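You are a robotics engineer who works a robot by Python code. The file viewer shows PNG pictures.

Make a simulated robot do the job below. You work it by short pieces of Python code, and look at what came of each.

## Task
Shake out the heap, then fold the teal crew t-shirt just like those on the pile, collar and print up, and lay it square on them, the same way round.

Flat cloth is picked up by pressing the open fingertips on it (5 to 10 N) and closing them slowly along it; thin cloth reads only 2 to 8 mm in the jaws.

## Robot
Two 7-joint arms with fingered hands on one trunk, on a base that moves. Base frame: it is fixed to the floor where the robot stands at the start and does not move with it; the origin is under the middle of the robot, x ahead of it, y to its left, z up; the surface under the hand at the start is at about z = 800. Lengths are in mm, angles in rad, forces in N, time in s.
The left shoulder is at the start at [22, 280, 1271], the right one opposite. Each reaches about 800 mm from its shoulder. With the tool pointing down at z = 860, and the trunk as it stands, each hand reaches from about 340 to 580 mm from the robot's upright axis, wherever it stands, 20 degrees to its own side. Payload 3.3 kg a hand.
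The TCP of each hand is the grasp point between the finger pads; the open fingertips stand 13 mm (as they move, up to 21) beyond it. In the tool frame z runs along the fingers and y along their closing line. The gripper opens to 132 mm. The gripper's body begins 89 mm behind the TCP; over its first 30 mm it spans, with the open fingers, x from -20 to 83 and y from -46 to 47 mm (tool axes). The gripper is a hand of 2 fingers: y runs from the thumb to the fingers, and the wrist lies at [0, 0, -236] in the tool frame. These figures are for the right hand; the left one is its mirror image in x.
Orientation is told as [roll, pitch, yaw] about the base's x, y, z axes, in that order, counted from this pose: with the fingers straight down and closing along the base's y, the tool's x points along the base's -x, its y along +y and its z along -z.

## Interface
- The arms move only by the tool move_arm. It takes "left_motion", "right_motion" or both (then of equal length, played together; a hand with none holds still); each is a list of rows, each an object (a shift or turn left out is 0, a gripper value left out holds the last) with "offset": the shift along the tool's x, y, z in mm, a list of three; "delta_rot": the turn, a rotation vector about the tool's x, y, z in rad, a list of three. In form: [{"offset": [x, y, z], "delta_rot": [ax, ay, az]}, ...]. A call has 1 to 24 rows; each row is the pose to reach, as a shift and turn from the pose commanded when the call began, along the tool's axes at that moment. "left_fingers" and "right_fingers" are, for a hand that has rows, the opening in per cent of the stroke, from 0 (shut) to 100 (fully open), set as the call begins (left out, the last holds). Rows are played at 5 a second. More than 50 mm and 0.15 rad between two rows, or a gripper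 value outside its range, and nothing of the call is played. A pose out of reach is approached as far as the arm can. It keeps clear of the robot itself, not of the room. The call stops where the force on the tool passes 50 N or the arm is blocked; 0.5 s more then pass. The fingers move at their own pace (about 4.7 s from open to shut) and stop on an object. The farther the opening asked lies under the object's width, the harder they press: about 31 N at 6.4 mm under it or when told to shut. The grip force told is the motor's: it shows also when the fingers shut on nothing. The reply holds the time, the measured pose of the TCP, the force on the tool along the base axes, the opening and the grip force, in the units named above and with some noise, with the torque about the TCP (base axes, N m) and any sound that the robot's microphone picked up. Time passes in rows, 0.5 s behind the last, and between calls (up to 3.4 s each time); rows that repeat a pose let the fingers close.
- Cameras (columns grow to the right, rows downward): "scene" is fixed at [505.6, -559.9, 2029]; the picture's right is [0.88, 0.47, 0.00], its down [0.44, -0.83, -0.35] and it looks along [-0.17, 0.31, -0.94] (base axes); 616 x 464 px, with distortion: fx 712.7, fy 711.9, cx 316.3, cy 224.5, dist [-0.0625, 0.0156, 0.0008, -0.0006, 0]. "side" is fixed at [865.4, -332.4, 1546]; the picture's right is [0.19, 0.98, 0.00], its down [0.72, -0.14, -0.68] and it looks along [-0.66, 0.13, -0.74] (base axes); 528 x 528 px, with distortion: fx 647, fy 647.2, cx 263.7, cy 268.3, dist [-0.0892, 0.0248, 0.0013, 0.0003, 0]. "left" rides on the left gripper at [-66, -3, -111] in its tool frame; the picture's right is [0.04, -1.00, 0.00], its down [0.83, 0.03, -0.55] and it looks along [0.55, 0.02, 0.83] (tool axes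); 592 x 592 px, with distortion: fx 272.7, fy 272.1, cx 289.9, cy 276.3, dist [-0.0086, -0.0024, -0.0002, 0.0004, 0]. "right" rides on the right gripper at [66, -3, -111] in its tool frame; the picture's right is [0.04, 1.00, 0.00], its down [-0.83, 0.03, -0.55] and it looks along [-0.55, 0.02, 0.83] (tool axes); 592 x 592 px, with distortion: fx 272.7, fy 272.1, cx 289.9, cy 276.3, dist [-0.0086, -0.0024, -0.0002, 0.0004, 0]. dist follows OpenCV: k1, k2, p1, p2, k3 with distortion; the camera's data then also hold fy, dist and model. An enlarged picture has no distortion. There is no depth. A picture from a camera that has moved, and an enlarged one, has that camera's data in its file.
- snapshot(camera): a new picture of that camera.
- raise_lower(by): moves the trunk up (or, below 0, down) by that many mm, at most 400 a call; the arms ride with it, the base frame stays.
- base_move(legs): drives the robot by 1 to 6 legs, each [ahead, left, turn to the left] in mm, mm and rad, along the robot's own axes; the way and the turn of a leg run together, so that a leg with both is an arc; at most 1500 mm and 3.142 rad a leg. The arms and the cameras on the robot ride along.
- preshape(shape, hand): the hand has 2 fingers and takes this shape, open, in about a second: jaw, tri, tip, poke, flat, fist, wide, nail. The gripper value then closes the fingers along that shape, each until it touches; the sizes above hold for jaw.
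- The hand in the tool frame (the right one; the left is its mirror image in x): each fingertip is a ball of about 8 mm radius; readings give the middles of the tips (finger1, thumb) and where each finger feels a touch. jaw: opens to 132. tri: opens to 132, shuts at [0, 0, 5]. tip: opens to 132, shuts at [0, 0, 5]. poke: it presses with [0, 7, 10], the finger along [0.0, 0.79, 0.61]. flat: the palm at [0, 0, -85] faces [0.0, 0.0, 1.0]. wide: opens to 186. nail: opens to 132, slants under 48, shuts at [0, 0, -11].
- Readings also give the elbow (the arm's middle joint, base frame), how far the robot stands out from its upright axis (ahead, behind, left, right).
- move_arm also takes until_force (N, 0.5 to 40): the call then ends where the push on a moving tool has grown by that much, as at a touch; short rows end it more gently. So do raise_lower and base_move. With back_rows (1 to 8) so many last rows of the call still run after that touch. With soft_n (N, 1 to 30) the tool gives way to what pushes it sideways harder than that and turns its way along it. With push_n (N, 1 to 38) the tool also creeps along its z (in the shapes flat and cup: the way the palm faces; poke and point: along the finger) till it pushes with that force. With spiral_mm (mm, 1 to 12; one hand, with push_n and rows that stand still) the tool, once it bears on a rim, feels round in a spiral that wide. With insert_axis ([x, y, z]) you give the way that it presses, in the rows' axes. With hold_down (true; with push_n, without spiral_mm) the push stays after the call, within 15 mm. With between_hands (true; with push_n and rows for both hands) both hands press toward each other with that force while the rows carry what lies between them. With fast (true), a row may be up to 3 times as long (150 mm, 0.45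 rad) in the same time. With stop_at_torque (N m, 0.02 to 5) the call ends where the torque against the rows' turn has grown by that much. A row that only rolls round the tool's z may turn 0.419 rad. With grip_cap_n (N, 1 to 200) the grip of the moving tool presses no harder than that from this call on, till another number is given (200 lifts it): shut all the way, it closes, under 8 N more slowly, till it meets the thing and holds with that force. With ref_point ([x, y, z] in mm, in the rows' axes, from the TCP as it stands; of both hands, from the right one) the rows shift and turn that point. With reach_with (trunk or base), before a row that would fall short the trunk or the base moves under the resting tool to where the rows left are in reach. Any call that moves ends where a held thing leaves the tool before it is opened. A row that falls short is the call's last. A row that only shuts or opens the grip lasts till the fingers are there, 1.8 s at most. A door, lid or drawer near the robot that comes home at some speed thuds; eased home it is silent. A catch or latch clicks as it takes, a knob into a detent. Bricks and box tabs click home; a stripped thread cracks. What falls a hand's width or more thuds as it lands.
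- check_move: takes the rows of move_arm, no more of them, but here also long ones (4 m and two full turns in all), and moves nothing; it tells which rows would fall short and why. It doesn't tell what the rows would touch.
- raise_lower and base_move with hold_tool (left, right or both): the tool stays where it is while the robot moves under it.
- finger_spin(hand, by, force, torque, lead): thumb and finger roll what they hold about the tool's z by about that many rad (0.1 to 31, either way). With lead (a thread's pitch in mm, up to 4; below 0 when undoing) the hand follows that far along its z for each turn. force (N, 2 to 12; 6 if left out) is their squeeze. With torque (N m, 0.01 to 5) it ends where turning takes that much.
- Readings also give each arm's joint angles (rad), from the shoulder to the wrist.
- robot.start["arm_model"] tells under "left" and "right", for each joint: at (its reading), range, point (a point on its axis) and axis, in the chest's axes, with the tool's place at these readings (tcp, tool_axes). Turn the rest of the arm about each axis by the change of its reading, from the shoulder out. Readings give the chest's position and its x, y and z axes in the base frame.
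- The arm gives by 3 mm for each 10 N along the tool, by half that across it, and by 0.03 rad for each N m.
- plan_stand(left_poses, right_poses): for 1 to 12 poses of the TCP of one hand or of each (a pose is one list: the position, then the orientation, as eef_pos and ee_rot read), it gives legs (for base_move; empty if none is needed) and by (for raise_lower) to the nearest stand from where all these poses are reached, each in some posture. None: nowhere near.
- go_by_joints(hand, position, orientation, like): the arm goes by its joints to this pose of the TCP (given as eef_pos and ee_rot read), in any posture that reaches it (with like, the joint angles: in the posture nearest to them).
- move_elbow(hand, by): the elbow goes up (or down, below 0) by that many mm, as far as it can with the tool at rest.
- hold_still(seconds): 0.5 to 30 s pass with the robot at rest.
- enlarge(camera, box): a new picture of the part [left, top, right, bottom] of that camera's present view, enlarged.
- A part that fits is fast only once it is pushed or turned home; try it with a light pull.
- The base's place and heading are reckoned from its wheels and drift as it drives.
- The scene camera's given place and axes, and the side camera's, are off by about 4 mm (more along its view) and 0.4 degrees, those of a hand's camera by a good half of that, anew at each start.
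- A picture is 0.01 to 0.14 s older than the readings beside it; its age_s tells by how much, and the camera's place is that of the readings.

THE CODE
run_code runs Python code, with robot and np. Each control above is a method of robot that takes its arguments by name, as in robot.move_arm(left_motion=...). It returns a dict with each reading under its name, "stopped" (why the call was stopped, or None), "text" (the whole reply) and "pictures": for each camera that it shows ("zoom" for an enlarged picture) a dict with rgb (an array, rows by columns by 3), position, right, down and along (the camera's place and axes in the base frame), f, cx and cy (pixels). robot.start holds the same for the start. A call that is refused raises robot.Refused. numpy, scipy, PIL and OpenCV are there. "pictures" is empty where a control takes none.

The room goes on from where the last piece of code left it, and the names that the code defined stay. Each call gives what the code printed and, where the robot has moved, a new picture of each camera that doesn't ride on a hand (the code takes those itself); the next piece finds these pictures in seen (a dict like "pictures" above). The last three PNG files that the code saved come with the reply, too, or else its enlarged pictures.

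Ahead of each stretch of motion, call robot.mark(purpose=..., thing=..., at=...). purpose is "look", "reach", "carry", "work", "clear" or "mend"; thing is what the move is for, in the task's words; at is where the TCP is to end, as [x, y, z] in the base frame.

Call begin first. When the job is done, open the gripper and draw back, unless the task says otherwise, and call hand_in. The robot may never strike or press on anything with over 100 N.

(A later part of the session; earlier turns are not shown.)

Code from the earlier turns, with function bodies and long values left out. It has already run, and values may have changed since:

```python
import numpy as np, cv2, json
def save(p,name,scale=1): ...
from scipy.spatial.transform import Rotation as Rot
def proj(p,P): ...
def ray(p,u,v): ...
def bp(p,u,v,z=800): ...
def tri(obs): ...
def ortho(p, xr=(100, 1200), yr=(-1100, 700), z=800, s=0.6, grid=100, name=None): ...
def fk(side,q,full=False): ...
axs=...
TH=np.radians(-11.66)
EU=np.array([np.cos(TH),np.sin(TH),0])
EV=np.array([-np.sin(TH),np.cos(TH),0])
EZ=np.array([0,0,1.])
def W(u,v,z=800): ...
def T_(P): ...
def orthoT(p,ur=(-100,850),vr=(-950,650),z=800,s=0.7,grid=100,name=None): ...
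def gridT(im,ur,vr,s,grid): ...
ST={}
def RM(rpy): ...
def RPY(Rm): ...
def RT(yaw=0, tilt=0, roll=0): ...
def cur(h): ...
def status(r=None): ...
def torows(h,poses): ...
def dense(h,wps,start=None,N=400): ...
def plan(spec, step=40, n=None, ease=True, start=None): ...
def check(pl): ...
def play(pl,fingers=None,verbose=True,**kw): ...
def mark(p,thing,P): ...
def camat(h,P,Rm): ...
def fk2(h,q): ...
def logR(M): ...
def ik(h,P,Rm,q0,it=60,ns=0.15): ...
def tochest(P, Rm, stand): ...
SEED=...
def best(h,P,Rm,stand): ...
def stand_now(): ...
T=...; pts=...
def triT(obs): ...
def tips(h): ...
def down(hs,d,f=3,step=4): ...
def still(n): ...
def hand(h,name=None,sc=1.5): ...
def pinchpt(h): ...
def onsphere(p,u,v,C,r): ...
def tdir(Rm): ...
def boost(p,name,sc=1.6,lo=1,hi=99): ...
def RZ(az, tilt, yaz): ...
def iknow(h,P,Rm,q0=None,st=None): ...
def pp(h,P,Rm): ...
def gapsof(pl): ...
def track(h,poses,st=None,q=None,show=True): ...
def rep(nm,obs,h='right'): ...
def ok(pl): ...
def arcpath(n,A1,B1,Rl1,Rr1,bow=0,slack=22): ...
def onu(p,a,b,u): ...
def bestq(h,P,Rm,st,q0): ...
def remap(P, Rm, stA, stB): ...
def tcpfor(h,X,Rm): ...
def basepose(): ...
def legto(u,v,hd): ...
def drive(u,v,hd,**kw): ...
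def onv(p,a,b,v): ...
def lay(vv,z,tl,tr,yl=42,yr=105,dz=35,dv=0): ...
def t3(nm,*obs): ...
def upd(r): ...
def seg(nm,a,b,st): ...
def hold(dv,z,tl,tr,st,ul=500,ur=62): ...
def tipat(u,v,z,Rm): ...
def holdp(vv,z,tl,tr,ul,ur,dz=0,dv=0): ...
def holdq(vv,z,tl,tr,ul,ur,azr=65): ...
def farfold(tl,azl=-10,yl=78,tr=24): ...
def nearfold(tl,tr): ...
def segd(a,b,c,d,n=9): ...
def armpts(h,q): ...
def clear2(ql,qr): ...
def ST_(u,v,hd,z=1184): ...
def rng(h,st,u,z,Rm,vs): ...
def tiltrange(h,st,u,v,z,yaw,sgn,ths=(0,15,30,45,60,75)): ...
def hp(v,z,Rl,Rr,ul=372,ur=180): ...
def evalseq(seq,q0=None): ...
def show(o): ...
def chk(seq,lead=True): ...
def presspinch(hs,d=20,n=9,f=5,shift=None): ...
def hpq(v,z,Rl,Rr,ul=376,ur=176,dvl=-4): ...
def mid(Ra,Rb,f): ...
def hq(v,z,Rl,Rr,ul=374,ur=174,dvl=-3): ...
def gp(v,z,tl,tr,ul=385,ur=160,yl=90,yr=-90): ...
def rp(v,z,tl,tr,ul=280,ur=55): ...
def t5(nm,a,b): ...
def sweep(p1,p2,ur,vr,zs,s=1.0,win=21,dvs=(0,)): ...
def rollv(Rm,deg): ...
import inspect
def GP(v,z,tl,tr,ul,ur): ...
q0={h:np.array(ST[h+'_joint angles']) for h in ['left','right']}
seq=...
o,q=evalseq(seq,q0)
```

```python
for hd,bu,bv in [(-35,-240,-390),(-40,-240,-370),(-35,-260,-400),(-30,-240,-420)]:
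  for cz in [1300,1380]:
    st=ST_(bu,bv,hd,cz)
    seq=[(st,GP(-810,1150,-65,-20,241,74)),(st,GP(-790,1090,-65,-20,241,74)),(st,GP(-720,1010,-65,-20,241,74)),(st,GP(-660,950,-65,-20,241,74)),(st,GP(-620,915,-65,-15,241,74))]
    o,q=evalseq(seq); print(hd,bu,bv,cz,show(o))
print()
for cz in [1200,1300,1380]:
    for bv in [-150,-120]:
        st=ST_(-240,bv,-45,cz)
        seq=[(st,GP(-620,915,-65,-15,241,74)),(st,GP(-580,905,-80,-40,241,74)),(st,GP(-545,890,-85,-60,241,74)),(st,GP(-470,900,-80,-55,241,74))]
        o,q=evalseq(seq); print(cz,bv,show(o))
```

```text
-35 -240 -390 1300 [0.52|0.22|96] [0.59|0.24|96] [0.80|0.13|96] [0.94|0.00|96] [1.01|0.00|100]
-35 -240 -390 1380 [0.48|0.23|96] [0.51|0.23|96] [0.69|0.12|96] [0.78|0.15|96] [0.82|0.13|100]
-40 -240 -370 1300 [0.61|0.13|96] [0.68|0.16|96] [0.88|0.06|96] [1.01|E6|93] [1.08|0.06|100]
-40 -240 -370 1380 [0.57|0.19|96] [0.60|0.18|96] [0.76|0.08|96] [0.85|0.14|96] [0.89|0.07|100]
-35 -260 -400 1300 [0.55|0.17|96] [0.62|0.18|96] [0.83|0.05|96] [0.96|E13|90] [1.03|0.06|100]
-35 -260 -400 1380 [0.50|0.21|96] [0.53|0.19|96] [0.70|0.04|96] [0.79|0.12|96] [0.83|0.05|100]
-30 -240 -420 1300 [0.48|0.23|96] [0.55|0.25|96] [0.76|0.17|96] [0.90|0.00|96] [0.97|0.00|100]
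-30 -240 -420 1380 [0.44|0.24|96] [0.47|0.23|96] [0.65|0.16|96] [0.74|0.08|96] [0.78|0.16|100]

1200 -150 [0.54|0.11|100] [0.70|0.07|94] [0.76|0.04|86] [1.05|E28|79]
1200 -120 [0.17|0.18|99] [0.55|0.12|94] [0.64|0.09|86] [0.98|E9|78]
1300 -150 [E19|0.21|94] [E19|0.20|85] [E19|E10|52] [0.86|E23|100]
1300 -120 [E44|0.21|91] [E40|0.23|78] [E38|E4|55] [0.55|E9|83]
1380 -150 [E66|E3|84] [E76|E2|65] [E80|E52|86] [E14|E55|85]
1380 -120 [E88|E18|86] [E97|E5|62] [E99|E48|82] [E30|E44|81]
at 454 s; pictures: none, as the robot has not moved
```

```python
for hd,bu,bv in [(-35,-240,-360),(-32,-230,-380)]:
  for cz in [1230,1270]:
    st=ST_(bu,bv,hd,cz)
    seq=[(st,GP(-810,1170,-60,-15,241,74)),(st,GP(-790,1090,-65,-20,241,74)),(st,GP(-720,1010,-65,-20,241,74)),(st,GP(-660,950,-65,-20,241,74)),(st,GP(-620,915,-65,-15,241,74))]
    o,q=evalseq(seq); print(hd,bu,bv,cz,show(o),q['right'].round(2))
print()
for cz in [1230,1270]:
    for bu,bv,hd in [(-240,-125,-45),(-230,-110,-48),(-250,-130,-43)]:
        st=ST_(bu,bv,hd,cz)
        seq=[(st,GP(-620,915,-65,-15,241,74)),(st,GP(-580,905,-80,-40,241,74)),(st,GP(-545,890,-85,-55,241,74)),(st,GP(-470,900,-80,-40,241,74))]
        o,q=evalseq(seq); print(cz,bu,bv,hd,show(o))
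```

```text
-35 -240 -360 1230 [0.24|E13|95] [0.48|0.21|96] [0.75|0.19|96] [0.92|0.07|96] [1.02|0.04|100] [ 1.86 -0.36 -2.1   1.3  -1.26  0.29  2.58]
-35 -240 -360 1270 [0.27|0.09|96] [0.47|0.22|96] [0.72|0.20|96] [0.88|0.06|96] [0.96|0.03|100] [ 1.72 -0.37 -2.1   1.22 -1.28  0.18  2.54]
-32 -230 -380 1230 [0.27|0.09|96] [0.48|0.23|96] [0.74|0.25|96] [0.91|0.10|96] [0.99|0.08|100] [ 1.87 -0.32 -2.07  1.44 -1.27  0.26  2.72]
-32 -230 -380 1270 [0.29|0.19|96] [0.47|0.24|96] [0.71|0.24|96] [0.87|0.10|96] [0.95|0.07|100] [ 1.73 -0.33 -2.08  1.36 -1.28  0.16  2.68]

1230 -240 -125 -45 [E10|0.21|97] [0.46|0.19|94] [0.55|0.16|89] [0.93|0.03|94]
1230 -230 -110 -48 [0.17|0.18|99] [0.53|0.24|94] [0.61|0.16|89] [0.96|0.07|94]
1230 -250 -130 -43 [E22|0.22|94] [E3|0.17|92] [0.39|0.15|81] [0.88|0.03|94]
1270 -240 -125 -45 [E27|0.22|94] [E17|0.25|86] [E13|0.12|60] [0.85|0.10|94]
1270 -230 -110 -48 [E19|0.18|96] [E10|0.23|89] [E5|0.11|76] [0.85|0.10|94]
1270 -250 -130 -43 [E36|0.24|92] [E27|0.25|82] [E23|0.12|62] [0.81|0.09|94]
at 454 s; pictures: none, as the robot has not moved
```

```python
cz=1242
S0=ST_(-200,-362,-20,cz); S0h=ST_(-200,-362,-20,cz+130); S1h=ST_(-230,-380,-32,cz+130); S1=ST_(-230,-380,-32,cz); S2=ST_(-230,-110,-48,cz)
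seq=[(S0,GP(-285,905,8,45,338,171)),(S0,GP(-320,970,-5,38,328,161)),(S0,GP(-360,1040,-18,28,320,153)),
     (S0h,GP(-360,1170,-18,28,320,153)),
     (S1h,GP(-560,1200,-35,10,280,113)),(S1h,GP(-700,1220,-52,-8,255,88)),(S1h,GP(-815,1240,-60,-18,241,74)),
     (S1,GP(-815,1110,-60,-18,241,74)),(S1,GP(-790,1080,-65,-20,241,74)),(S1,GP(-720,1010,-65,-20,241,74)),(S1,GP(-660,950,-65,-20,241,74)),(S1,GP(-620,915,-65,-15,241,74)),
     (ST_(-230,-290,-37,cz),GP(-620,915,-65,-15,241,74)),(ST_(-230,-200,-43,cz),GP(-620,915,-65,-15,241,74)),(S2,GP(-620,915,-65,-15,241,74)),
     (S2,GP(-600,910,-72,-28,241,74)),(S2,GP(-580,905,-80,-40,241,74)),(S2,GP(-545,890,-85,-55,241,74)),(S2,GP(-470,900,-80,-40,241,74))]
print(chk(seq))
q={h:np.array(ST[h+'_joint angles']) for h in ['left','right']}
for i,(st,g) in enumerate(seq):
    s=''
    for h in q:
        r_=iknow(h,*g[h],q[h],st); q[h]=r_[0]; s+=' %s E%.0f m%.2f %s'%(h[0],r_[1],r_[2],r_[0].round(2))
    print(i+1,s)
```

```text
left hand would fall short: row 1, 2, 3, 4, 5, 6, 7, 15 (row 1: joint 4, 5 at its end (1 is at the shoulder); short by 16.0 mm and 0.122 rad; another posture of the arm reaches the last pose; with reach_with the robot looks for a place from which the rows are in reach)
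1  l E227 m0.00 [ 1.61 -0.2  -1.28  0.03 -1.47 -0.41 -1.32] r E0 m0.19 [ 1.25 -0.21 -1.58  1.07 -0.86  0.2   2.46]
2  l E55 m0.00 [ 1.57 -0.2  -2.57  0.03 -1.47  1.09 -0.91] r E0 m0.27 [ 1.45 -0.13 -1.51  1.31 -1.02  0.18  2.68]
3  l E221 m0.00 [ 1.69 -0.24 -2.57  0.03 -1.47  1.66 -0.93] r E0 m0.14 [ 1.75 -0.12 -1.52  1.4  -1.16  0.34  2.86]
4  l E221 m0.00 [ 1.69 -0.24 -2.57  0.03 -1.47  1.66 -0.93] r E0 m0.14 [ 1.75 -0.12 -1.52  1.4  -1.16  0.34  2.86]
5  l E78 m0.00 [ 1.78 -0.11 -1.69  0.03 -1.47  0.62 -0.81] r E0 m0.23 [ 2.15 -0.17 -1.96  1.28 -1.07  0.79  2.59]
6  l E58 m0.00 [ 1.7  -0.17 -0.99  0.03 -1.22  0.13 -0.88] r E0 m0.31 [ 2.31 -0.09 -2.19  1.41 -1.15  0.75  2.41]
7  l E0 m0.26 [ 1.66 -0.14 -1.75  0.65 -0.45  0.3   0.07] r E0 m0.22 [ 2.33  0.   -2.33  1.37 -1.25  0.64  2.16]
8  l E0 m0.27 [ 1.67 -0.14 -1.79  0.66 -0.42  0.31  0.11] r E0 m0.22 [ 2.33  0.   -2.33  1.37 -1.25  0.64  2.16]
9  l E0 m0.47 [ 1.5   0.07 -1.58  0.97 -0.39  0.09 -0.09] r E0 m0.24 [ 2.28 -0.03 -2.29  1.47 -1.23  0.55  2.31]
10  l E0 m0.73 [ 1.29  0.33 -1.5   1.3  -0.34 -0.05 -0.25] r E0 m0.25 [ 2.14 -0.15 -2.19  1.55 -1.22  0.41  2.57]
11  l E0 m0.90 [ 1.1   0.5  -1.45  1.44 -0.28 -0.05 -0.41] r E0 m0.10 [ 1.96 -0.3  -2.13  1.48 -1.27  0.3   2.7 ]
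12  l E0 m0.99 [ 0.97  0.59 -1.4   1.48 -0.24 -0.02 -0.51] r E0 m0.08 [ 1.83 -0.32 -2.07  1.42 -1.27  0.23  2.71]
13  l E0 m0.82 [ 1.    0.42 -1.37  1.27 -0.25 -0.05 -0.51] r E0 m0.18 [ 1.82 -0.22 -2.15  1.32 -1.22  0.22  2.43]
14  l E0 m0.65 [ 1.05  0.25 -1.38  0.97 -0.22 -0.01 -0.48] r E0 m0.17 [ 1.73 -0.24 -2.2   0.93 -1.22  0.28  2.01]
15  l E9 m0.35 [ 1.2  -0.05 -1.82  0.38 -0.    0.24 -0.04] r E37 m0.00 [ 1.53 -0.4  -2.57  0.23 -1.17  0.7   1.62]
16  l E0 m0.41 [ 1.05  0.02 -1.46  0.45  0.    0.27 -0.42] r E12 m0.00 [ 1.57 -0.4  -2.24  0.5  -1.27  0.09  1.72]
17  l E0 m0.47 [ 0.91  0.07 -1.23  0.51  0.06  0.37 -0.66] r E0 m0.22 [ 0.94 -0.18 -0.93  0.98 -0.46 -1.72  0.4 ]
18  l E0 m0.55 [ 0.77  0.15 -1.11  0.62  0.1   0.45 -0.77] r E0 m0.15 [ 0.93 -0.25 -1.41  0.93 -0.07 -1.76  0.38]
19  l E0 m0.93 [ 0.65  0.53 -1.13  1.26  0.06  0.13 -0.73] r E0 m0.10 [ 0.85 -0.3  -1.22  1.12  0.06 -1.91  0.17]
at 454 s; pictures: scene, side
```

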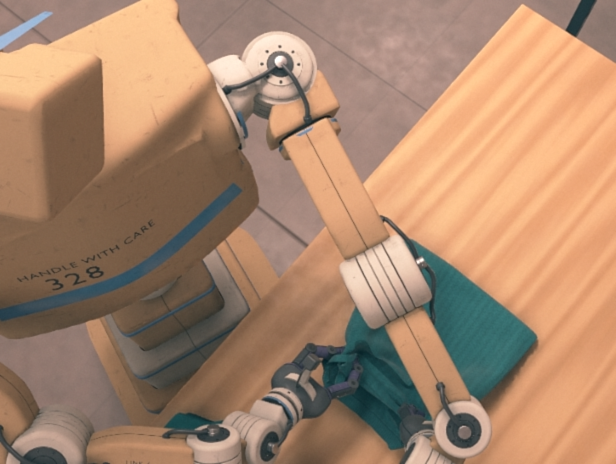

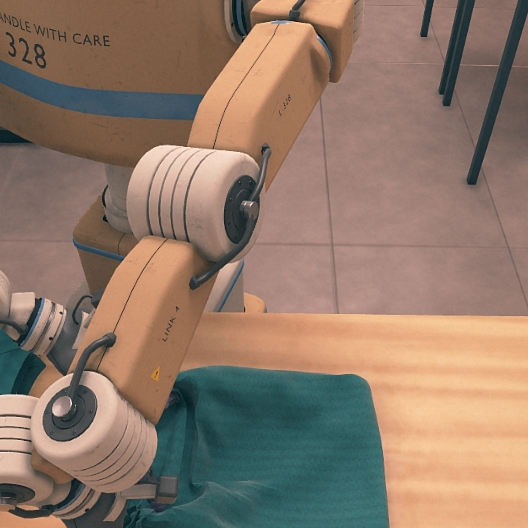

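```python
for g in [GP(-268,875,20,54,342,175),GP(-285,905,8,45,338,171),GP(-320,970,-5,38,328,161)]:
    p,r_=tochest(*g['left'],S0)
    for s in SEED['left']+[list(ST['left_joint angles'])]:
        o=ik('left',p,r_,s); print(o[0].round(2),round(o[1],1),round(o[2],2))
    print()
```

```text
[ 1.56 -0.15 -2.57  0.58 -1.31  0.66 -0.48] 0.0 0.0
[ 1.56 -0.15 -2.57  0.58 -1.31  0.66 -0.48] 0.0 0.0
[ 0.81  0.02 -0.39  1.04  0.   -2.01 -2.56] 7.5 0.0
[ 1.23 -0.01 -0.25  0.21 -1.43 -1.65 -1.28] 0.0 0.04

[ 1.75  0.14 -2.27  1.05 -1.21  0.44 -0.31] 0.0 0.26
[ 1.75  0.14 -2.27  1.05 -1.21  0.44 -0.31] 0.0 0.26
[ 0.74  0.   -0.24  1.24  0.11 -2.01 -2.72] 33.1 0.0
[ 1.61 -0.2  -1.28  0.03 -1.47 -0.41 -1.32] 226.7 0.0

[ 1.92  0.32 -2.16  1.32 -1.1   0.46 -0.19] 0.0 0.37
[ 1.92  0.32 -2.16  1.32 -1.1   0.46 -0.19] 0.0 0.37
[ 0.78 -0.12 -0.02  1.33  0.04 -2.01 -2.74] 73.6 0.0
[ 1.55 -0.23 -2.57  0.03 -1.47  1.37 -0.88] 179.7 0.0
at 454 s; pictures: none, as the robot has not moved
```

```python
m=robot.start['arm_model']['left']
for k in m: print(k,np.round(m[k],2).tolist())
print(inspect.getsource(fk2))
p,T,pts,axs=fk2('left',np.array(ST['left_joint angles']))
print(p.round(0)); print(pts.round(0)); print(axs.round(2)); print(T.round(2))
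```

```text
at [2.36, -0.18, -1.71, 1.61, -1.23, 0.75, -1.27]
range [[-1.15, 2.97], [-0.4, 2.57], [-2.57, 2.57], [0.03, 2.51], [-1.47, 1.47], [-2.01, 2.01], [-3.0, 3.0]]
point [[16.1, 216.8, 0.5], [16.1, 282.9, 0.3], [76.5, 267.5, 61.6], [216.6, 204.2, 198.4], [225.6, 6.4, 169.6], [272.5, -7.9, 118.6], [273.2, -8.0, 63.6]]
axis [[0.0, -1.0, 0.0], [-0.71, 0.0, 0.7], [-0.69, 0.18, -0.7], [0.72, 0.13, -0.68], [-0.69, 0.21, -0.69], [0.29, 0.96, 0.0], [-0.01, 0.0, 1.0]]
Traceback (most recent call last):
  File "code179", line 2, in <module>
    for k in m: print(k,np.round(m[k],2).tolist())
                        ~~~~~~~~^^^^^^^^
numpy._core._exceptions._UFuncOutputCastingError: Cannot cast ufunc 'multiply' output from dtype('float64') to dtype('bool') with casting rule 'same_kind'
at 454 s; pictures: none, as the robot has not moved
```

```python
def LP(u,v,z,tl,rv,yaw=90): return tcpfor('left',W(u,v,z),rollv(RT(yaw,tl),rv))
def RP(u,v,z,tr,rv=0,yaw=-90): return tcpfor('right',W(u,v,z),rollv(RT(yaw,-tr),rv))
def q_(pl):
    n=len(next(iter(pl.values()))); idx=np.unique(np.round(np.linspace(0,n-1,min(n,24))).astype(int))
    r=robot.check_move(**{h+'_motion':torows(h,[p[i] for i in idx]) for h,p in pl.items()})
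    return '%d: '%n+r['text'].split('\n')[0][:170]
for nm,w in {
 'a':[LP(342,-275,890,15,-10),LP(335,-320,960,0,-20),LP(320,-360,1040,-18,-10)],
 'b':[LP(345,-290,890,15,-10),LP(345,-360,960,0,-20),LP(330,-400,1040,-18,-10)],
 'c':[LP(342,-275,880,20,-15),LP(335,-320,940,10,-30),LP(320,-360,1040,-18,-10)],
 'd':[LP(330,-268,880,20,-10),LP(310,-290,940,5,-20),LP(290,-360,1040,-18,-10)],
 'e':[LP(345,-300,880,5,-5),LP(345,-380,900,-20,-10),LP(330,-420,1000,-30,-5)],
 'f':[LP(342,-268,870,10,-5),LP(340,-290,880,-5,-15),LP(330,-340,950,-20,-10)],
}.items():
    pl=plan({'left':w},step=25); print(nm,q_(pl))
```

```text
a 14: left hand would fall short: row 3, 4, 5, 6, 7, 8, 9, 10, 11, 12, 13, 14 (row 3: joint 5 at its end (1 is at the shoulder); short by 5.0 mm and 0.07 rad; another posture o
b 14: left hand would fall short: row 3, 4, 5, 6, 7, 8, 9, 10, 11, 12, 13, 14 (row 3: joint 4, 5 at its end (1 is at the shoulder); short by 4.0 mm and 0.052 rad; another postu
c 19: left hand would fall short: row 4, 5, 6, 7, 8, 9, 10, 11, 12, 13, 14, 15, 16, 17, 18, 19 (row 4: joint 4, 5 at its end (1 is at the shoulder); short by 3.0 mm and 0.087 r
d 15: left hand would fall short: row 3, 4, 5, 6, 7, 8, 9, 10, 11, 12, 13, 14, 15 (row 3: joint 5 at its end (1 is at the shoulder); short by 4.0 mm and 0.07 rad; another postu
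e 16: left hand would fall short: row 3, 4, 5, 6, 7, 8, 9, 10, 11, 12, 13, 14, 15, 16 (row 3: joint 5 at its end (1 is at the shoulder); short by 3.0 mm and 0.035 rad; another 
f 13: left hand would fall short: row 3, 4, 5, 6, 7, 8, 9, 10, 11, 12, 13 (row 3: joint 5 at its end (1 is at the shoulder); short by 1.0 mm and 0.07 rad; another posture of th
at 454 s; pictures: scene, side
```

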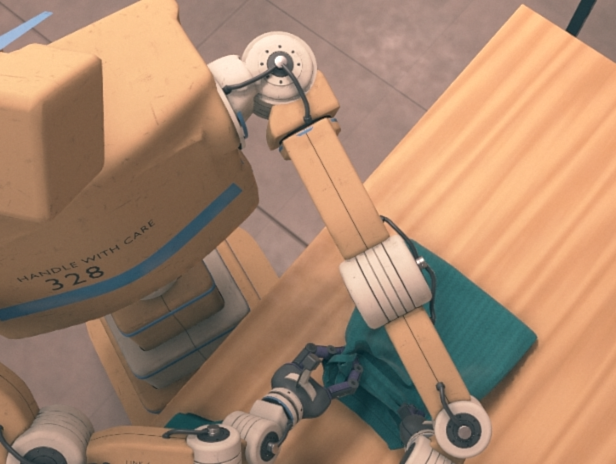

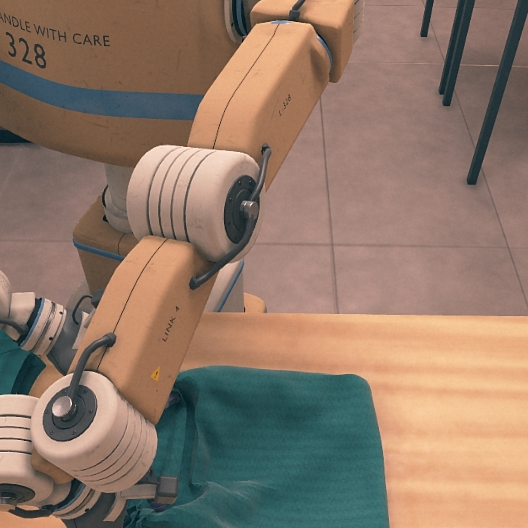

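```python
qL=np.array(ST['left_joint angles'])
def poseq(h,q,st=None):
    st=st or stand_now(); p,T,_,_=fk2(h,q); Rc=Rot.from_euler('z',TH+np.radians(st[2])).as_matrix()
    return W(st[0],st[1],st[3])+Rc@p,Rc@T
def desc(P,Rm):
    z=Rm[:,2]; y=Rm[:,1]
    return 'uvz %s z %s y %s'%(T_(P).round(0),np.round([z@EU,z@EV,z[2]],2),np.round([y@EU,y@EV,y[2]],2))
print(desc(*cur('left'))); print(desc(*poseq('left',qL)))
for d in [[0,0,0,0,0,0.3,0],[0,0,0,0,0,0.6,0],[0,0,0,0,0.3,0.3,-0.3],[0,0,-0.5,0,0,0.6,0.3],[0,0,-1.0,0,-0.1,1.0,0.5],[0,0,-1.5,0,-0.2,1.6,0.8]]:
    print(d,desc(*poseq('left',qL+d)))
```

```text
uvz [ 345. -270.  877.] z [-0.1   0.34 -0.93] y [-0.99  0.    0.11]
uvz [ 350. -269.  887.] z [-0.09  0.34 -0.94] y [-1.   -0.    0.09]
[0, 0, 0, 0, 0, 0.3, 0] uvz [ 356. -338.  873.] z [-0.06  0.04 -1.  ] y [-1.    0.01  0.06]
[0, 0, 0, 0, 0, 0.6, 0] uvz [ 363. -407.  881.] z [-0.03 -0.25 -0.97] y [-1.    0.    0.03]
[0, 0, 0, 0, 0.3, 0.3, -0.3] uvz [ 393. -328.  873.] z [ 0.01  0.06 -1.  ] y [-1.    0.02 -0.01]
[0, 0, -0.5, 0, 0, 0.6, 0.3] uvz [ 399. -295.  849.] z [ 0.14  0.19 -0.97] y [-0.98 -0.14 -0.17]
[0, 0, -1.0, 0, -0.1, 1.0, 0.5] uvz [ 412. -264.  830.] z [ 0.22  0.22 -0.95] y [-0.97 -0.08 -0.24]
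[0, 0, -1.5, 0, -0.2, 1.6, 0.8] uvz [ 388. -252.  810.] z [ 0.11  0.13 -0.99] y [-0.97 -0.19 -0.13]
at 454 s; pictures: none, as the robot has not moved
```

```python
off=cur('left')[0]-poseq('left',qL)[0]
def sw(d,du=0,dz=0):
    P,Rm=poseq('left',qL+np.array([0,0,0,0,0,d,0])); return P+off+EU*du+EZ*dz,Rm
for nm,w in {
 'a':[sw(0.3),sw(0.6),sw(0.9)],
 'b':[sw(0.3,0,10),sw(0.6,-5,40),sw(0.7,-25,100),LP(320,-420,1060,-25,0)],
 'c':[sw(0.3),sw(0.6),sw(0.75,-15,40),LP(320,-430,1040,-28,0)],
 'd':[sw(0.3,10,0),sw(0.6,15,0),sw(0.8,10,30),LP(330,-440,1040,-30,0)],
 'e':[sw(0.4,15,-10),sw(0.8,20,-10),sw(1.0,10,20),LP(330,-480,1040,-40,0)],
}.items():
    pl=plan({'left':w},step=25); print(nm,q_(pl))
```

```text
a 14: every row is in reach
b 16: left hand would fall short: row 12, 13, 14, 15, 16 (row 12: joint 5, 6 at its end (1 is at the shoulder); short by 16.0 mm and 0.017 rad; another posture of the arm reach
c 17: left hand would fall short: row 14, 15, 16, 17 (row 14: the arm would meet the robot's body; short by 21.0 mm and 0.017 rad; another posture of the arm reaches the last p
d 18: left hand would fall short: row 16, 17, 18 (row 16: joint 5, 6 at its end (1 is at the shoulder); short by 5.0 mm and 0.0 rad; another posture of the arm reaches the last
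e 20: left hand would fall short: row 19, 20 (row 19: the arm would meet the robot's body; short by 20.0 mm and 0.0 rad; another posture of the arm reaches the last pose; with
at 454 s; pictures: scene, side
```

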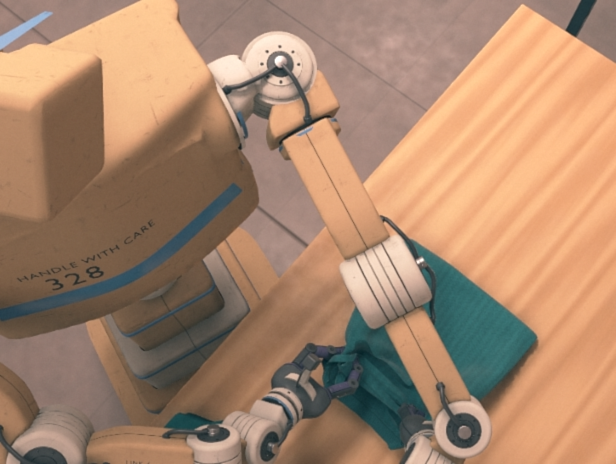

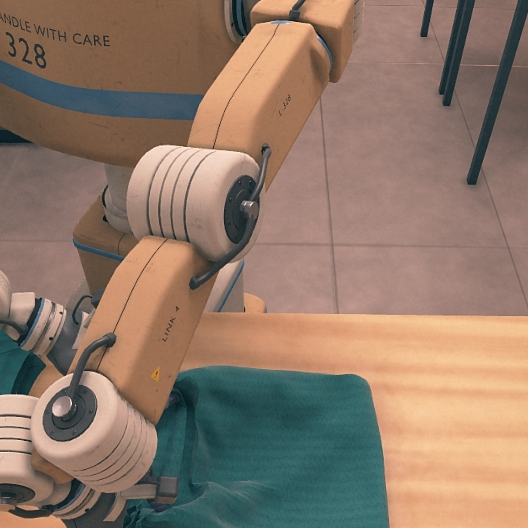

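```python
def chk2(seq):
    stN=stand_now(); pl={'left':[],'right':[]}
    for st,ps_ in seq:
        for h in pl: pl[h].append(remap(*ps_[h],st,stN))
    r=robot.check_move(**{h+'_motion':torows(h,p) for h,p in pl.items()})
    return '\n'.join(l[:260] for l in r['text'].split('\n') if 'fingertips' not in l)
SN=stand_now()
def pair(L,tr,sp=165):
    X=T_(L[0]+L[1]@np.mean(ST['left_fingertips'],0)); return {'left':L,'right':RP(X[0]-sp,X[1],X[2]+5,tr)}
sws=[pair(sw(0.3),40),pair(sw(0.6),25),pair(sw(0.9,-5),12),pair(sw(1.2,-25),0)]
for g in sws: print(desc(*g['left']),'|',desc(*g['right']))
seq=[(SN,g) for g in sws]+[(SN,GP(-570,980,-58,-8,310,145))]
seq+=[(S1h,GP(-700,1170,-60,-12,255,88)),(S1h,GP(-815,1240,-60,-18,241,74)),
     (S1,GP(-815,1110,-60,-18,241,74)),(S1,GP(-790,1080,-65,-20,241,74)),(S1,GP(-720,1010,-65,-20,241,74)),(S1,GP(-660,950,-65,-20,241,74)),(S1,GP(-620,915,-65,-15,241,74)),
     (ST_(-230,-290,-37,cz),GP(-620,915,-65,-15,241,74)),(ST_(-230,-200,-43,cz),GP(-620,915,-65,-15,241,74)),(ST_(-230,-130,-48,cz),GP(-620,915,-65,-15,241,74))]
S2=ST_(-230,-130,-48,cz)
seq+=[(S2,GP(-600,910,-72,-28,241,74)),(S2,GP(-580,905,-80,-40,241,74)),(S2,GP(-545,890,-85,-55,241,74)),(S2,GP(-470,900,-80,-40,241,74))]
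print(chk2(seq))
```

```text
uvz [ 351. -339.  863.] z [-0.06  0.04 -1.  ] y [-1.    0.01  0.06] | uvz [ 171. -341.  867.] z [-0.    0.64 -0.77] y [ 1.  0. -0.]
uvz [ 359. -409.  870.] z [-0.03 -0.25 -0.97] y [-1.    0.    0.03] | uvz [ 179. -411.  875.] z [-0.    0.42 -0.91] y [1. 0. 0.]
uvz [ 362. -473.  897.] z [ 0.01 -0.52 -0.85] y [-1.   -0.01 -0.  ] | uvz [ 182. -475.  903.] z [-0.    0.21 -0.98] y [1. 0. 0.]
uvz [ 350. -527.  943.] z [ 0.04 -0.75 -0.66] y [-1.   -0.03 -0.02] | uvz [ 170. -529.  949.] z [ 0.  0. -1.] y [1. 0. 0.]
right hand would fall short: row 15, 16, 17, 18, 19 (row 15: the arm would meet the robot's body; short by 38.0 mm and 0.07 rad; no clear posture reaches the last pose from here; it does with the base -71.0 mm ahead and 71.0 to the left; it does with the tool
at 454 s; pictures: scene, side
```

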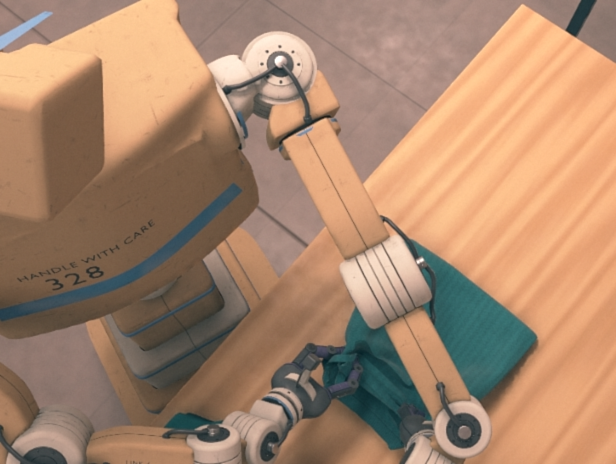

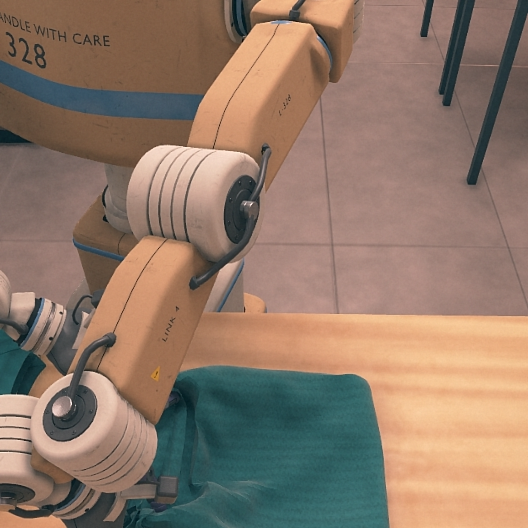

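```python
base_seq=seq[:12]
for bu,bv,hd in [(-240,-150,-40),(-260,-150,-38),(-240,-170,-35),(-220,-140,-40),(-260,-170,-35),(-240,-140,-43)]:
    S2=ST_(bu,bv,hd,cz); Sm=ST_((bu-230)/2,(bv-380)/2,(hd-32)/2,cz)
    s=base_seq+[(Sm,GP(-610,915,-68,-18,241,74)),(S2,GP(-600,910,-72,-22,241,74)),(S2,GP(-585,905,-76,-32,241,74)),(S2,GP(-570,900,-80,-42,241,74)),(S2,GP(-545,890,-85,-52,241,74)),(S2,GP(-470,900,-80,-35,241,74))]
    print(bu,bv,hd,chk2(s)[:400])
```

```text
-240 -150 -40 left hand would fall short: row 14 (row 14: the arm is stretched; short by 6.0 mm and 0.0 rad; another posture of the arm reaches the last pose; with reach_with the robot looks for a place from which the rows are in reach)
right hand would fall short: row 15, 16, 17, 18 (row 15: the arm would meet the robot's body; short by 4.0 mm and 0.035 rad; no clear posture reaches the last pose from here; it
-260 -150 -38 left hand would fall short: row 14, 15, 16, 17 (row 14: the arm is stretched; short by 38.0 mm and 0.035 rad; another posture of the arm reaches the last pose; with reach_with the robot looks for a place from which the rows are in reach)
right hand would fall short: row 15, 16, 17, 18 (row 15: the arm would meet the robot's body; short by 8.0 mm and 0.087 rad; no clear posture reaches the last pos
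-240 -170 -35 left hand would fall short: row 14, 15, 16 (row 14: the arm is stretched; short by 16.0 mm and 0.017 rad; another posture of the arm reaches the last pose; with reach_with the robot looks for a place from which the rows are in reach)
right hand would fall short: row 16, 17, 18 (row 16: the arm would meet the robot's body; short by 12.0 mm and 0.14 rad; the last pose is in reach with the trunk move
-220 -140 -40 left hand would fall short: row 14 (row 14: the arm is stretched; short by 6.0 mm and 0.0 rad; another posture of the arm reaches the last pose; with reach_with the robot looks for a place from which the rows are in reach)
right hand would fall short: row 16, 17, 18 (row 16: the arm would meet the robot's body; short by 12.0 mm and 0.14 rad; the last pose is in reach with the trunk moved by 50.0 m
-260 -170 -35 left hand would fall short: row 14, 15, 16, 17 (row 14: the arm is stretched; short by 38.0 mm and 0.035 rad; another posture of the arm reaches the last pose; with reach_with the robot looks for a place from which the rows are in reach)
right hand would fall short: row 16, 17, 18 (row 16: the arm would meet the robot's body; short by 16.0 mm and 0.175 rad; no clear posture reaches the last pose f
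-240 -140 -43 left hand would fall short: row 14 (row 14: the arm is stretched; short by 6.0 mm and 0.017 rad; another posture of the arm reaches the last pose; with reach_with the robot looks for a place from which the rows are in reach)
right hand would fall short: row 14, 15, 16, 17, 18 (row 14: the arm would meet the robot's body; short by 9.0 mm and 0.017 rad; no clear posture reaches the last pose from he
at 454 s; pictures: scene, side
```

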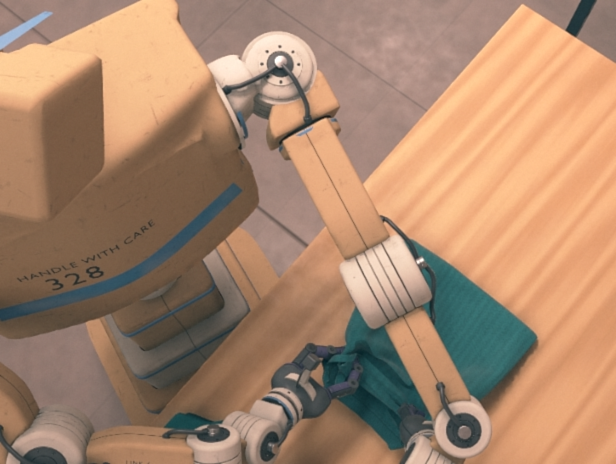

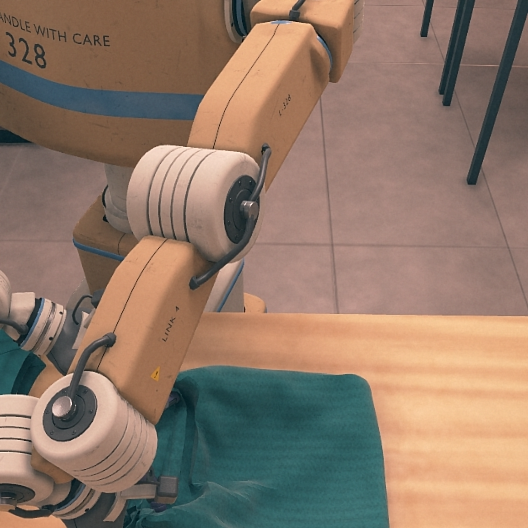

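```python
mark('carry','folded teal t-shirt',cur('left')[0]+EZ*232)
r=upd(robot.raise_lower(by=232)); status(); print(r['text'][:400])
pL=hand('left','l.png'); pr=hand('right','r.png')
```

```text
left uvz [ 346.1 -269.1 1108.7] rpyT [  6.8 -20.   87.7] F [-0.7, 0.3, -1.1] gap 13.1 gf 31.2 q [1.299, -0.031, -0.255, 0.063, -1.016, -1.616, -1.719]
right uvz [ 172.6 -270.8 1120.4] rpyT [  4.9  54.  -86. ] F [0.2, -0.1, -0.8] gap 13.8 gf 30.5 q [1.082, -0.239, -1.419, 0.859, -0.862, 0.236, 2.124]
t 457.2 stopped None base [47.8, -379.3, -0.553] chest [56.2, -378.8, 1474.0]
time_s: 457.2
left_eef_pos: [601.5, -398.9, 1108.7]
left_ee_rot: [0.119, -0.349, 1.328]
left_force: [-0.7, 0.3, -1.1]
left_wrist_torque: [-0.03, 0.0, -0.03]
left_finger_gap: 13.1
left_gripper_force: 31.2
left_shape: jaw
left_fingertips: [[-0.7, 13.7, 3.5], [0.0, -8.2, 2.9]]
left_joint angles: [1.299, -0.031, -0.255, 0.063, -1.016, -1.616, -1.719]
left_elbow: [450.0, -314.0, 1423.0]
right_eef_pos:
at 458 s; pictures: scene, side, l.png, r.png
```

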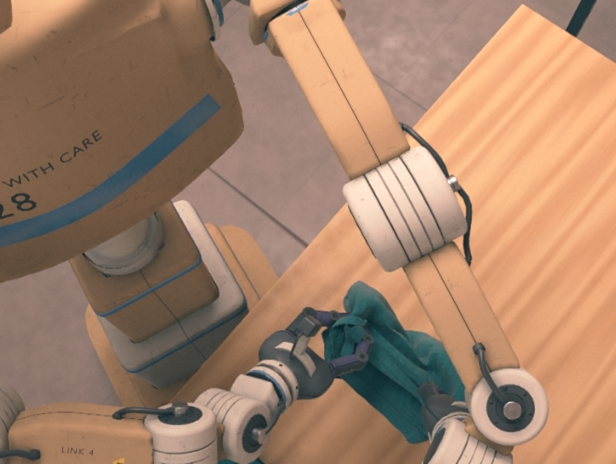

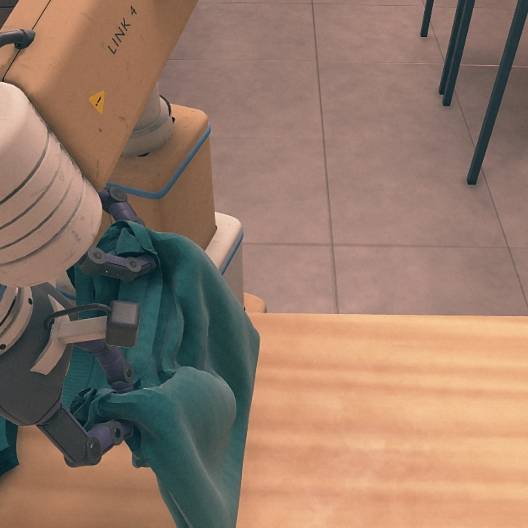

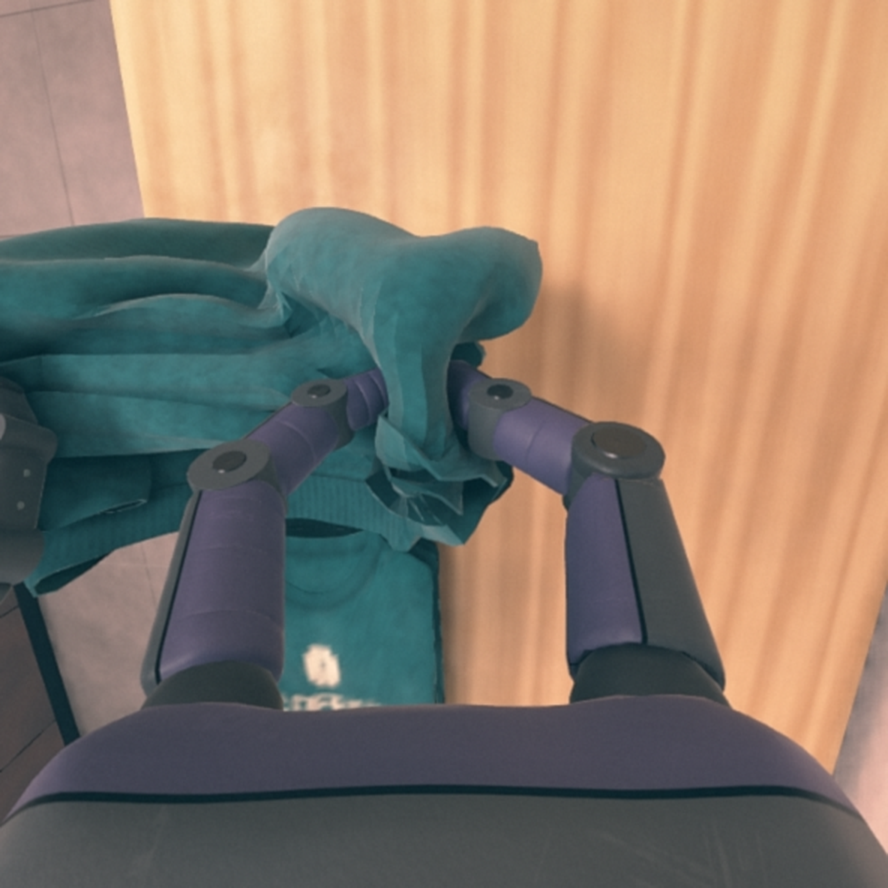

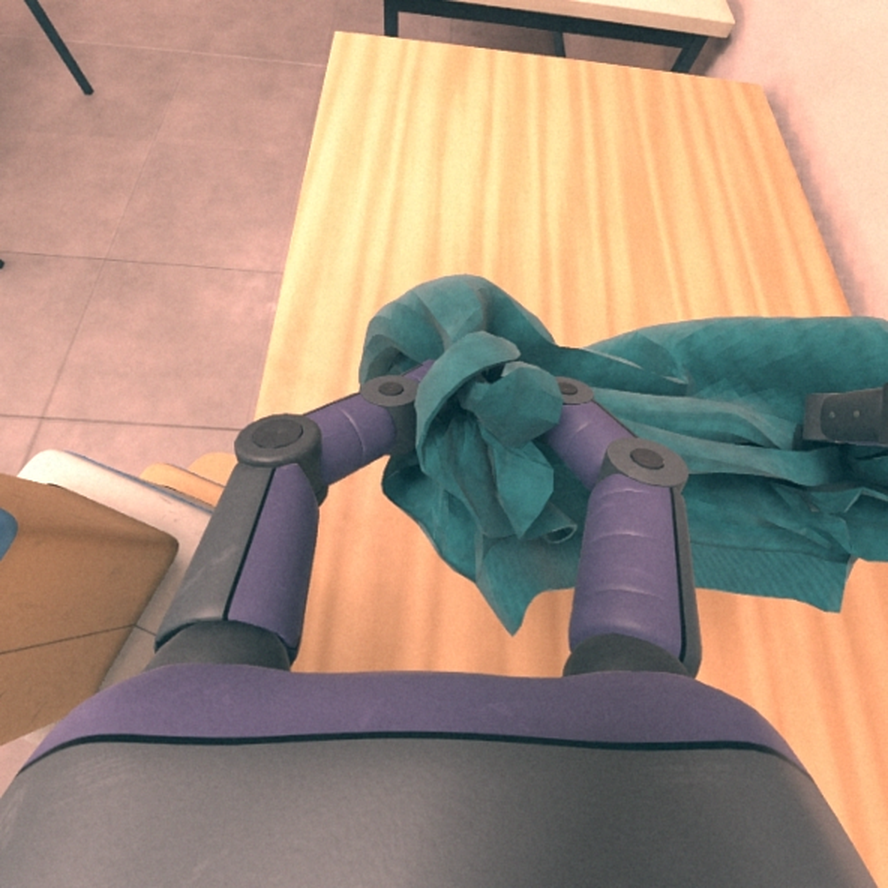

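```python
X,res=tri([(seen['scene'],357,282),(seen['side'],259,335)]); print(T_(X).round(0),res)
t5('far neck',(402,550),(838,610)); t5('near neck',(36,594),(513,635))
qL=np.array(ST['left_joint angles']); off=cur('left')[0]-poseq('left',qL)[0]; SN=stand_now()
sws=[pair(sw(0.3,-2,12),40,162),pair(sw(0.6,-5,25),25,165),pair(sw(0.9,-14,32),12,166),pair(sw(1.2,-32,15),0,167),GP(-570,1205,-58,-8,310,143)]
for g in sws: print(desc(*g['left']),'|',desc(*g['right']))
pl=plan({h:[g[h] for g in sws] for h in ['left','right']},step=30); print(q_(pl))
```

```text
[ 134. -164.  930.] [np.float64(1.7136072498501622), np.float64(1.7136072498503319)]
far neck [ 327. -336. 1087.] [2.4 2.4]
near neck [ 194. -339. 1123.] [1.5 1.5]
uvz [ 353. -338. 1106.] z [-0.06  0.05 -1.  ] y [-1.    0.01  0.06] | uvz [ 176. -339. 1111.] z [-0.    0.64 -0.77] y [ 1.  0. -0.]
uvz [ 360. -407. 1126.] z [-0.02 -0.25 -0.97] y [-1.    0.    0.02] | uvz [ 180. -409. 1131.] z [-0.    0.42 -0.91] y [1. 0. 0.]
uvz [ 362. -472. 1160.] z [ 0.03 -0.52 -0.86] y [-1.   -0.01 -0.02] | uvz [ 181. -474. 1165.] z [-0.    0.21 -0.98] y [1. 0. 0.]
uvz [ 354. -525. 1188.] z [ 0.07 -0.74 -0.66] y [-1.   -0.04 -0.06] | uvz [ 172. -528. 1194.] z [ 0.  0. -1.] y [1. 0. 0.]
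uvz [ 313. -567. 1207.] z [ 0.   -0.85 -0.53] y [-1. -0.  0.] | uvz [ 131. -570. 1208.] z [ 0.   -0.14 -0.99] y [ 1. -0.  0.]
17: every row is in reach
at 458 s; pictures: scene, side
```

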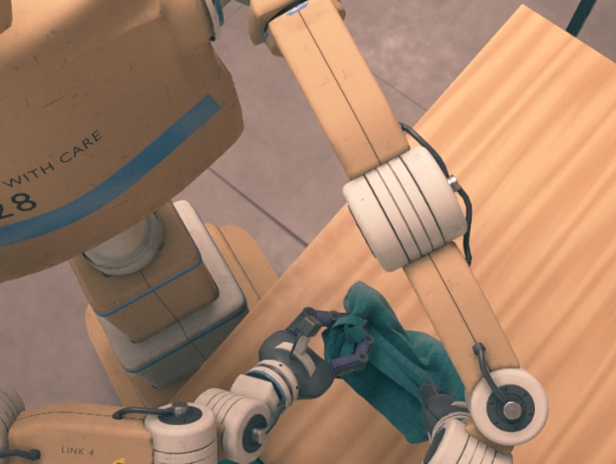

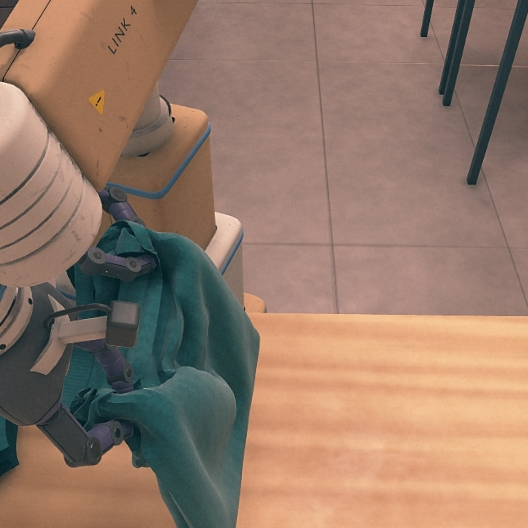

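```python
if ok(pl):
    mark('carry','folded teal t-shirt',pl['left'][-1][0])
    play(pl)
    pL=hand('left','l.png'); pr=hand('right','r.png')
```

```text
17 rows; every row is in reach
left fingertips at the last pose, as now bent (base frame): [[493.0, -684.0, 1205.0], [515.0, -689.0, 1206.0]]
right fingertips at the last pose, as now bent (base frame): [[351.0, -656.0, 1205.0], [330.0, -651.0, 1207.0]]
left uvz [ 311.5 -568.2 1206.8] rpyT [-1.  57.8 89.2] F [-1.7, 1.5, -0.6] gap 13.1 gf 31.2 q [0.862, -0.194, 0.215, 0.888, -1.279, -0.883, -1.51]
right uvz [ 129.7 -571.  1208.5] rpyT [ -0.3  -7.7 -89.9] F [1.4, -0.2, -0.6] gap 13.8 gf 31.1 q [1.955, -0.075, -1.967, 1.546, -1.292, 0.351, 2.796]
t 462.6 stopped None base [47.8, -379.3, -0.553] chest [55.2, -379.7, 1474.7]
at 464 s; pictures: scene, side, l.png, r.png
```

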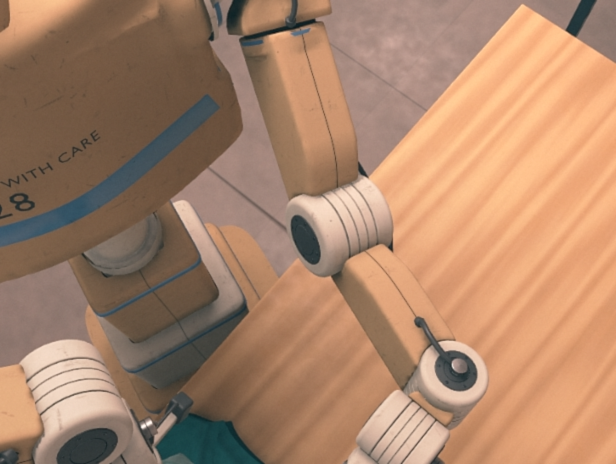

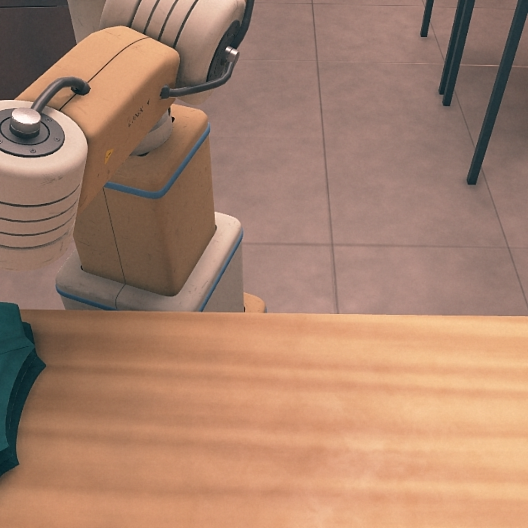

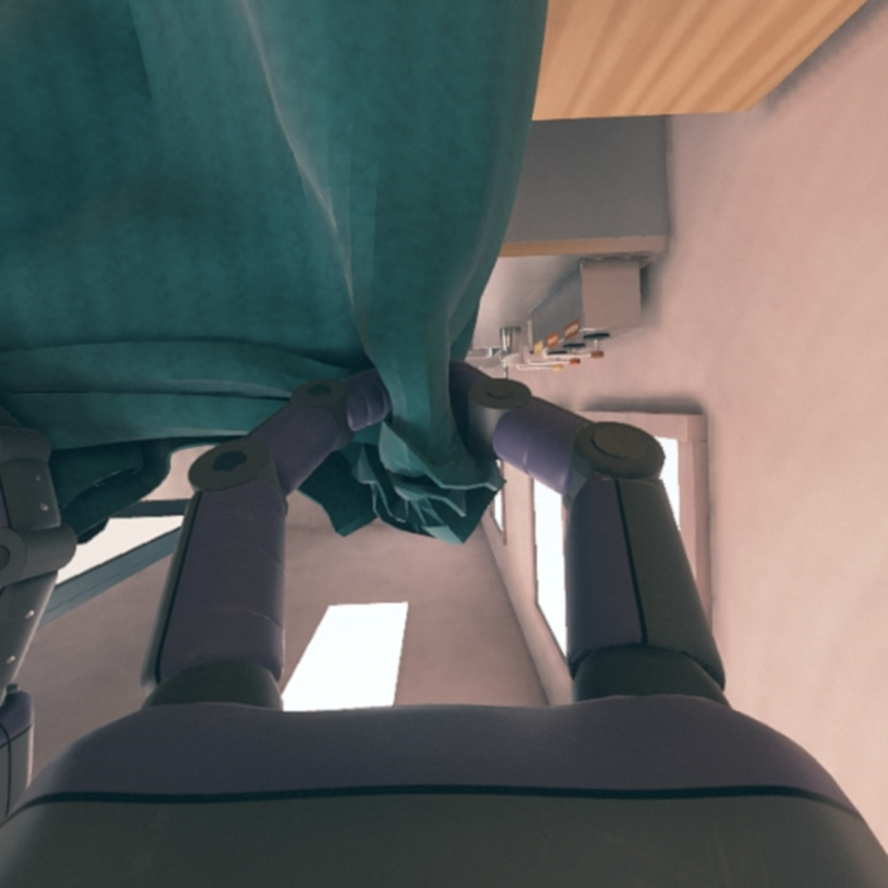

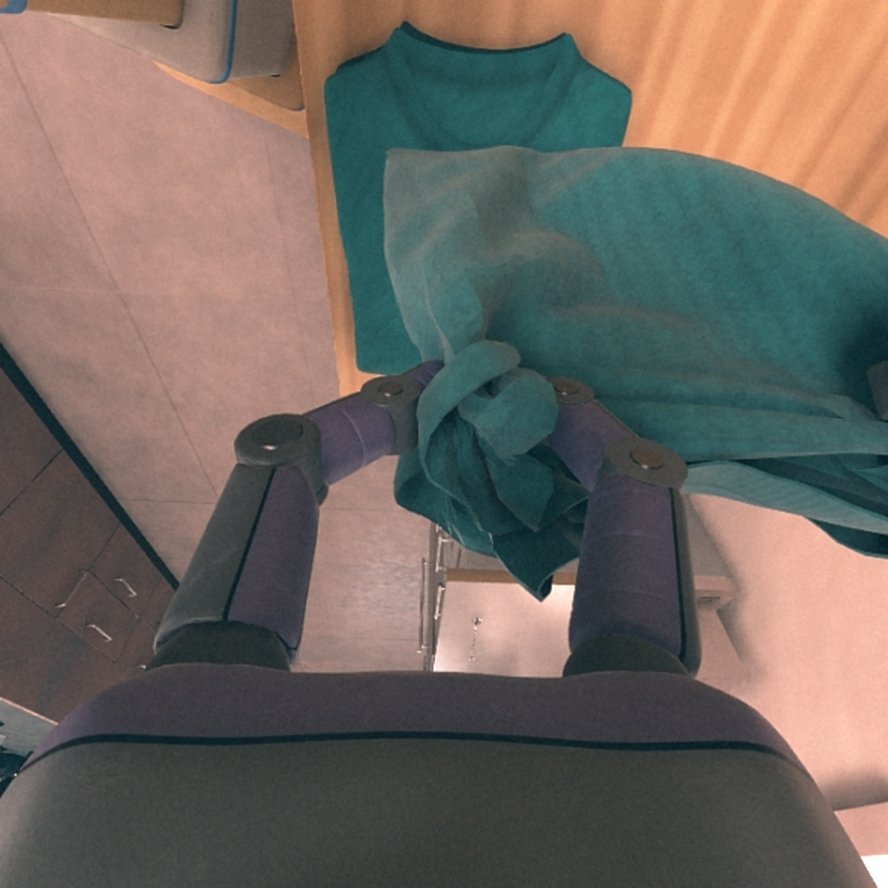

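```python
pr0=pr; pL0=pL
for nm,x,y,z in [('neckN',405,22,805),('neckN top',396,30,835),('neckF',568,34,820),('shN',326,82,830),('shF',632,95,825),('foldN',358,370,825),('edgeN',342,240,825),('tableedge',305,110,800),('tableedge2',338,380,800)]:
    print(nm,T_(bp(pr,x/1.5,y/1.5,z)).round(0))
orthoT(pr,ur=(-50,450),vr=(-900,-400),z=830,s=1.6,grid=50,name='o.png')
for nm,x,y in [('cornerN',388,150),('mid',520,147),('b',660,148)]:
    for z in [900,925,950]: print(nm,T_(bp(pr,x/1.5,y/1.5,z)).round(0))
```

```text
neckN [  94. -466.  805.]
neckN top [  89. -472.  835.]
neckF [ 238. -468.  820.]
shN [  24. -510.  830.]
shF [ 307. -507.  825.]
foldN [  27. -834.  825.]
edgeN [  23. -653.  825.]
tableedge [  -7. -535.  800.]
tableedge2 [ -11. -872.  800.]
cornerN [  86. -551.  900.]
cornerN [  88. -547.  925.]
cornerN [  91. -543.  950.]
mid [ 197. -544.  900.]
mid [ 193. -540.  925.]
mid [ 189. -537.  950.]
b [ 315. -539.  900.]
b [ 304. -536.  925.]
b [ 292. -533.  950.]
at 464 s; pictures: o.png
```

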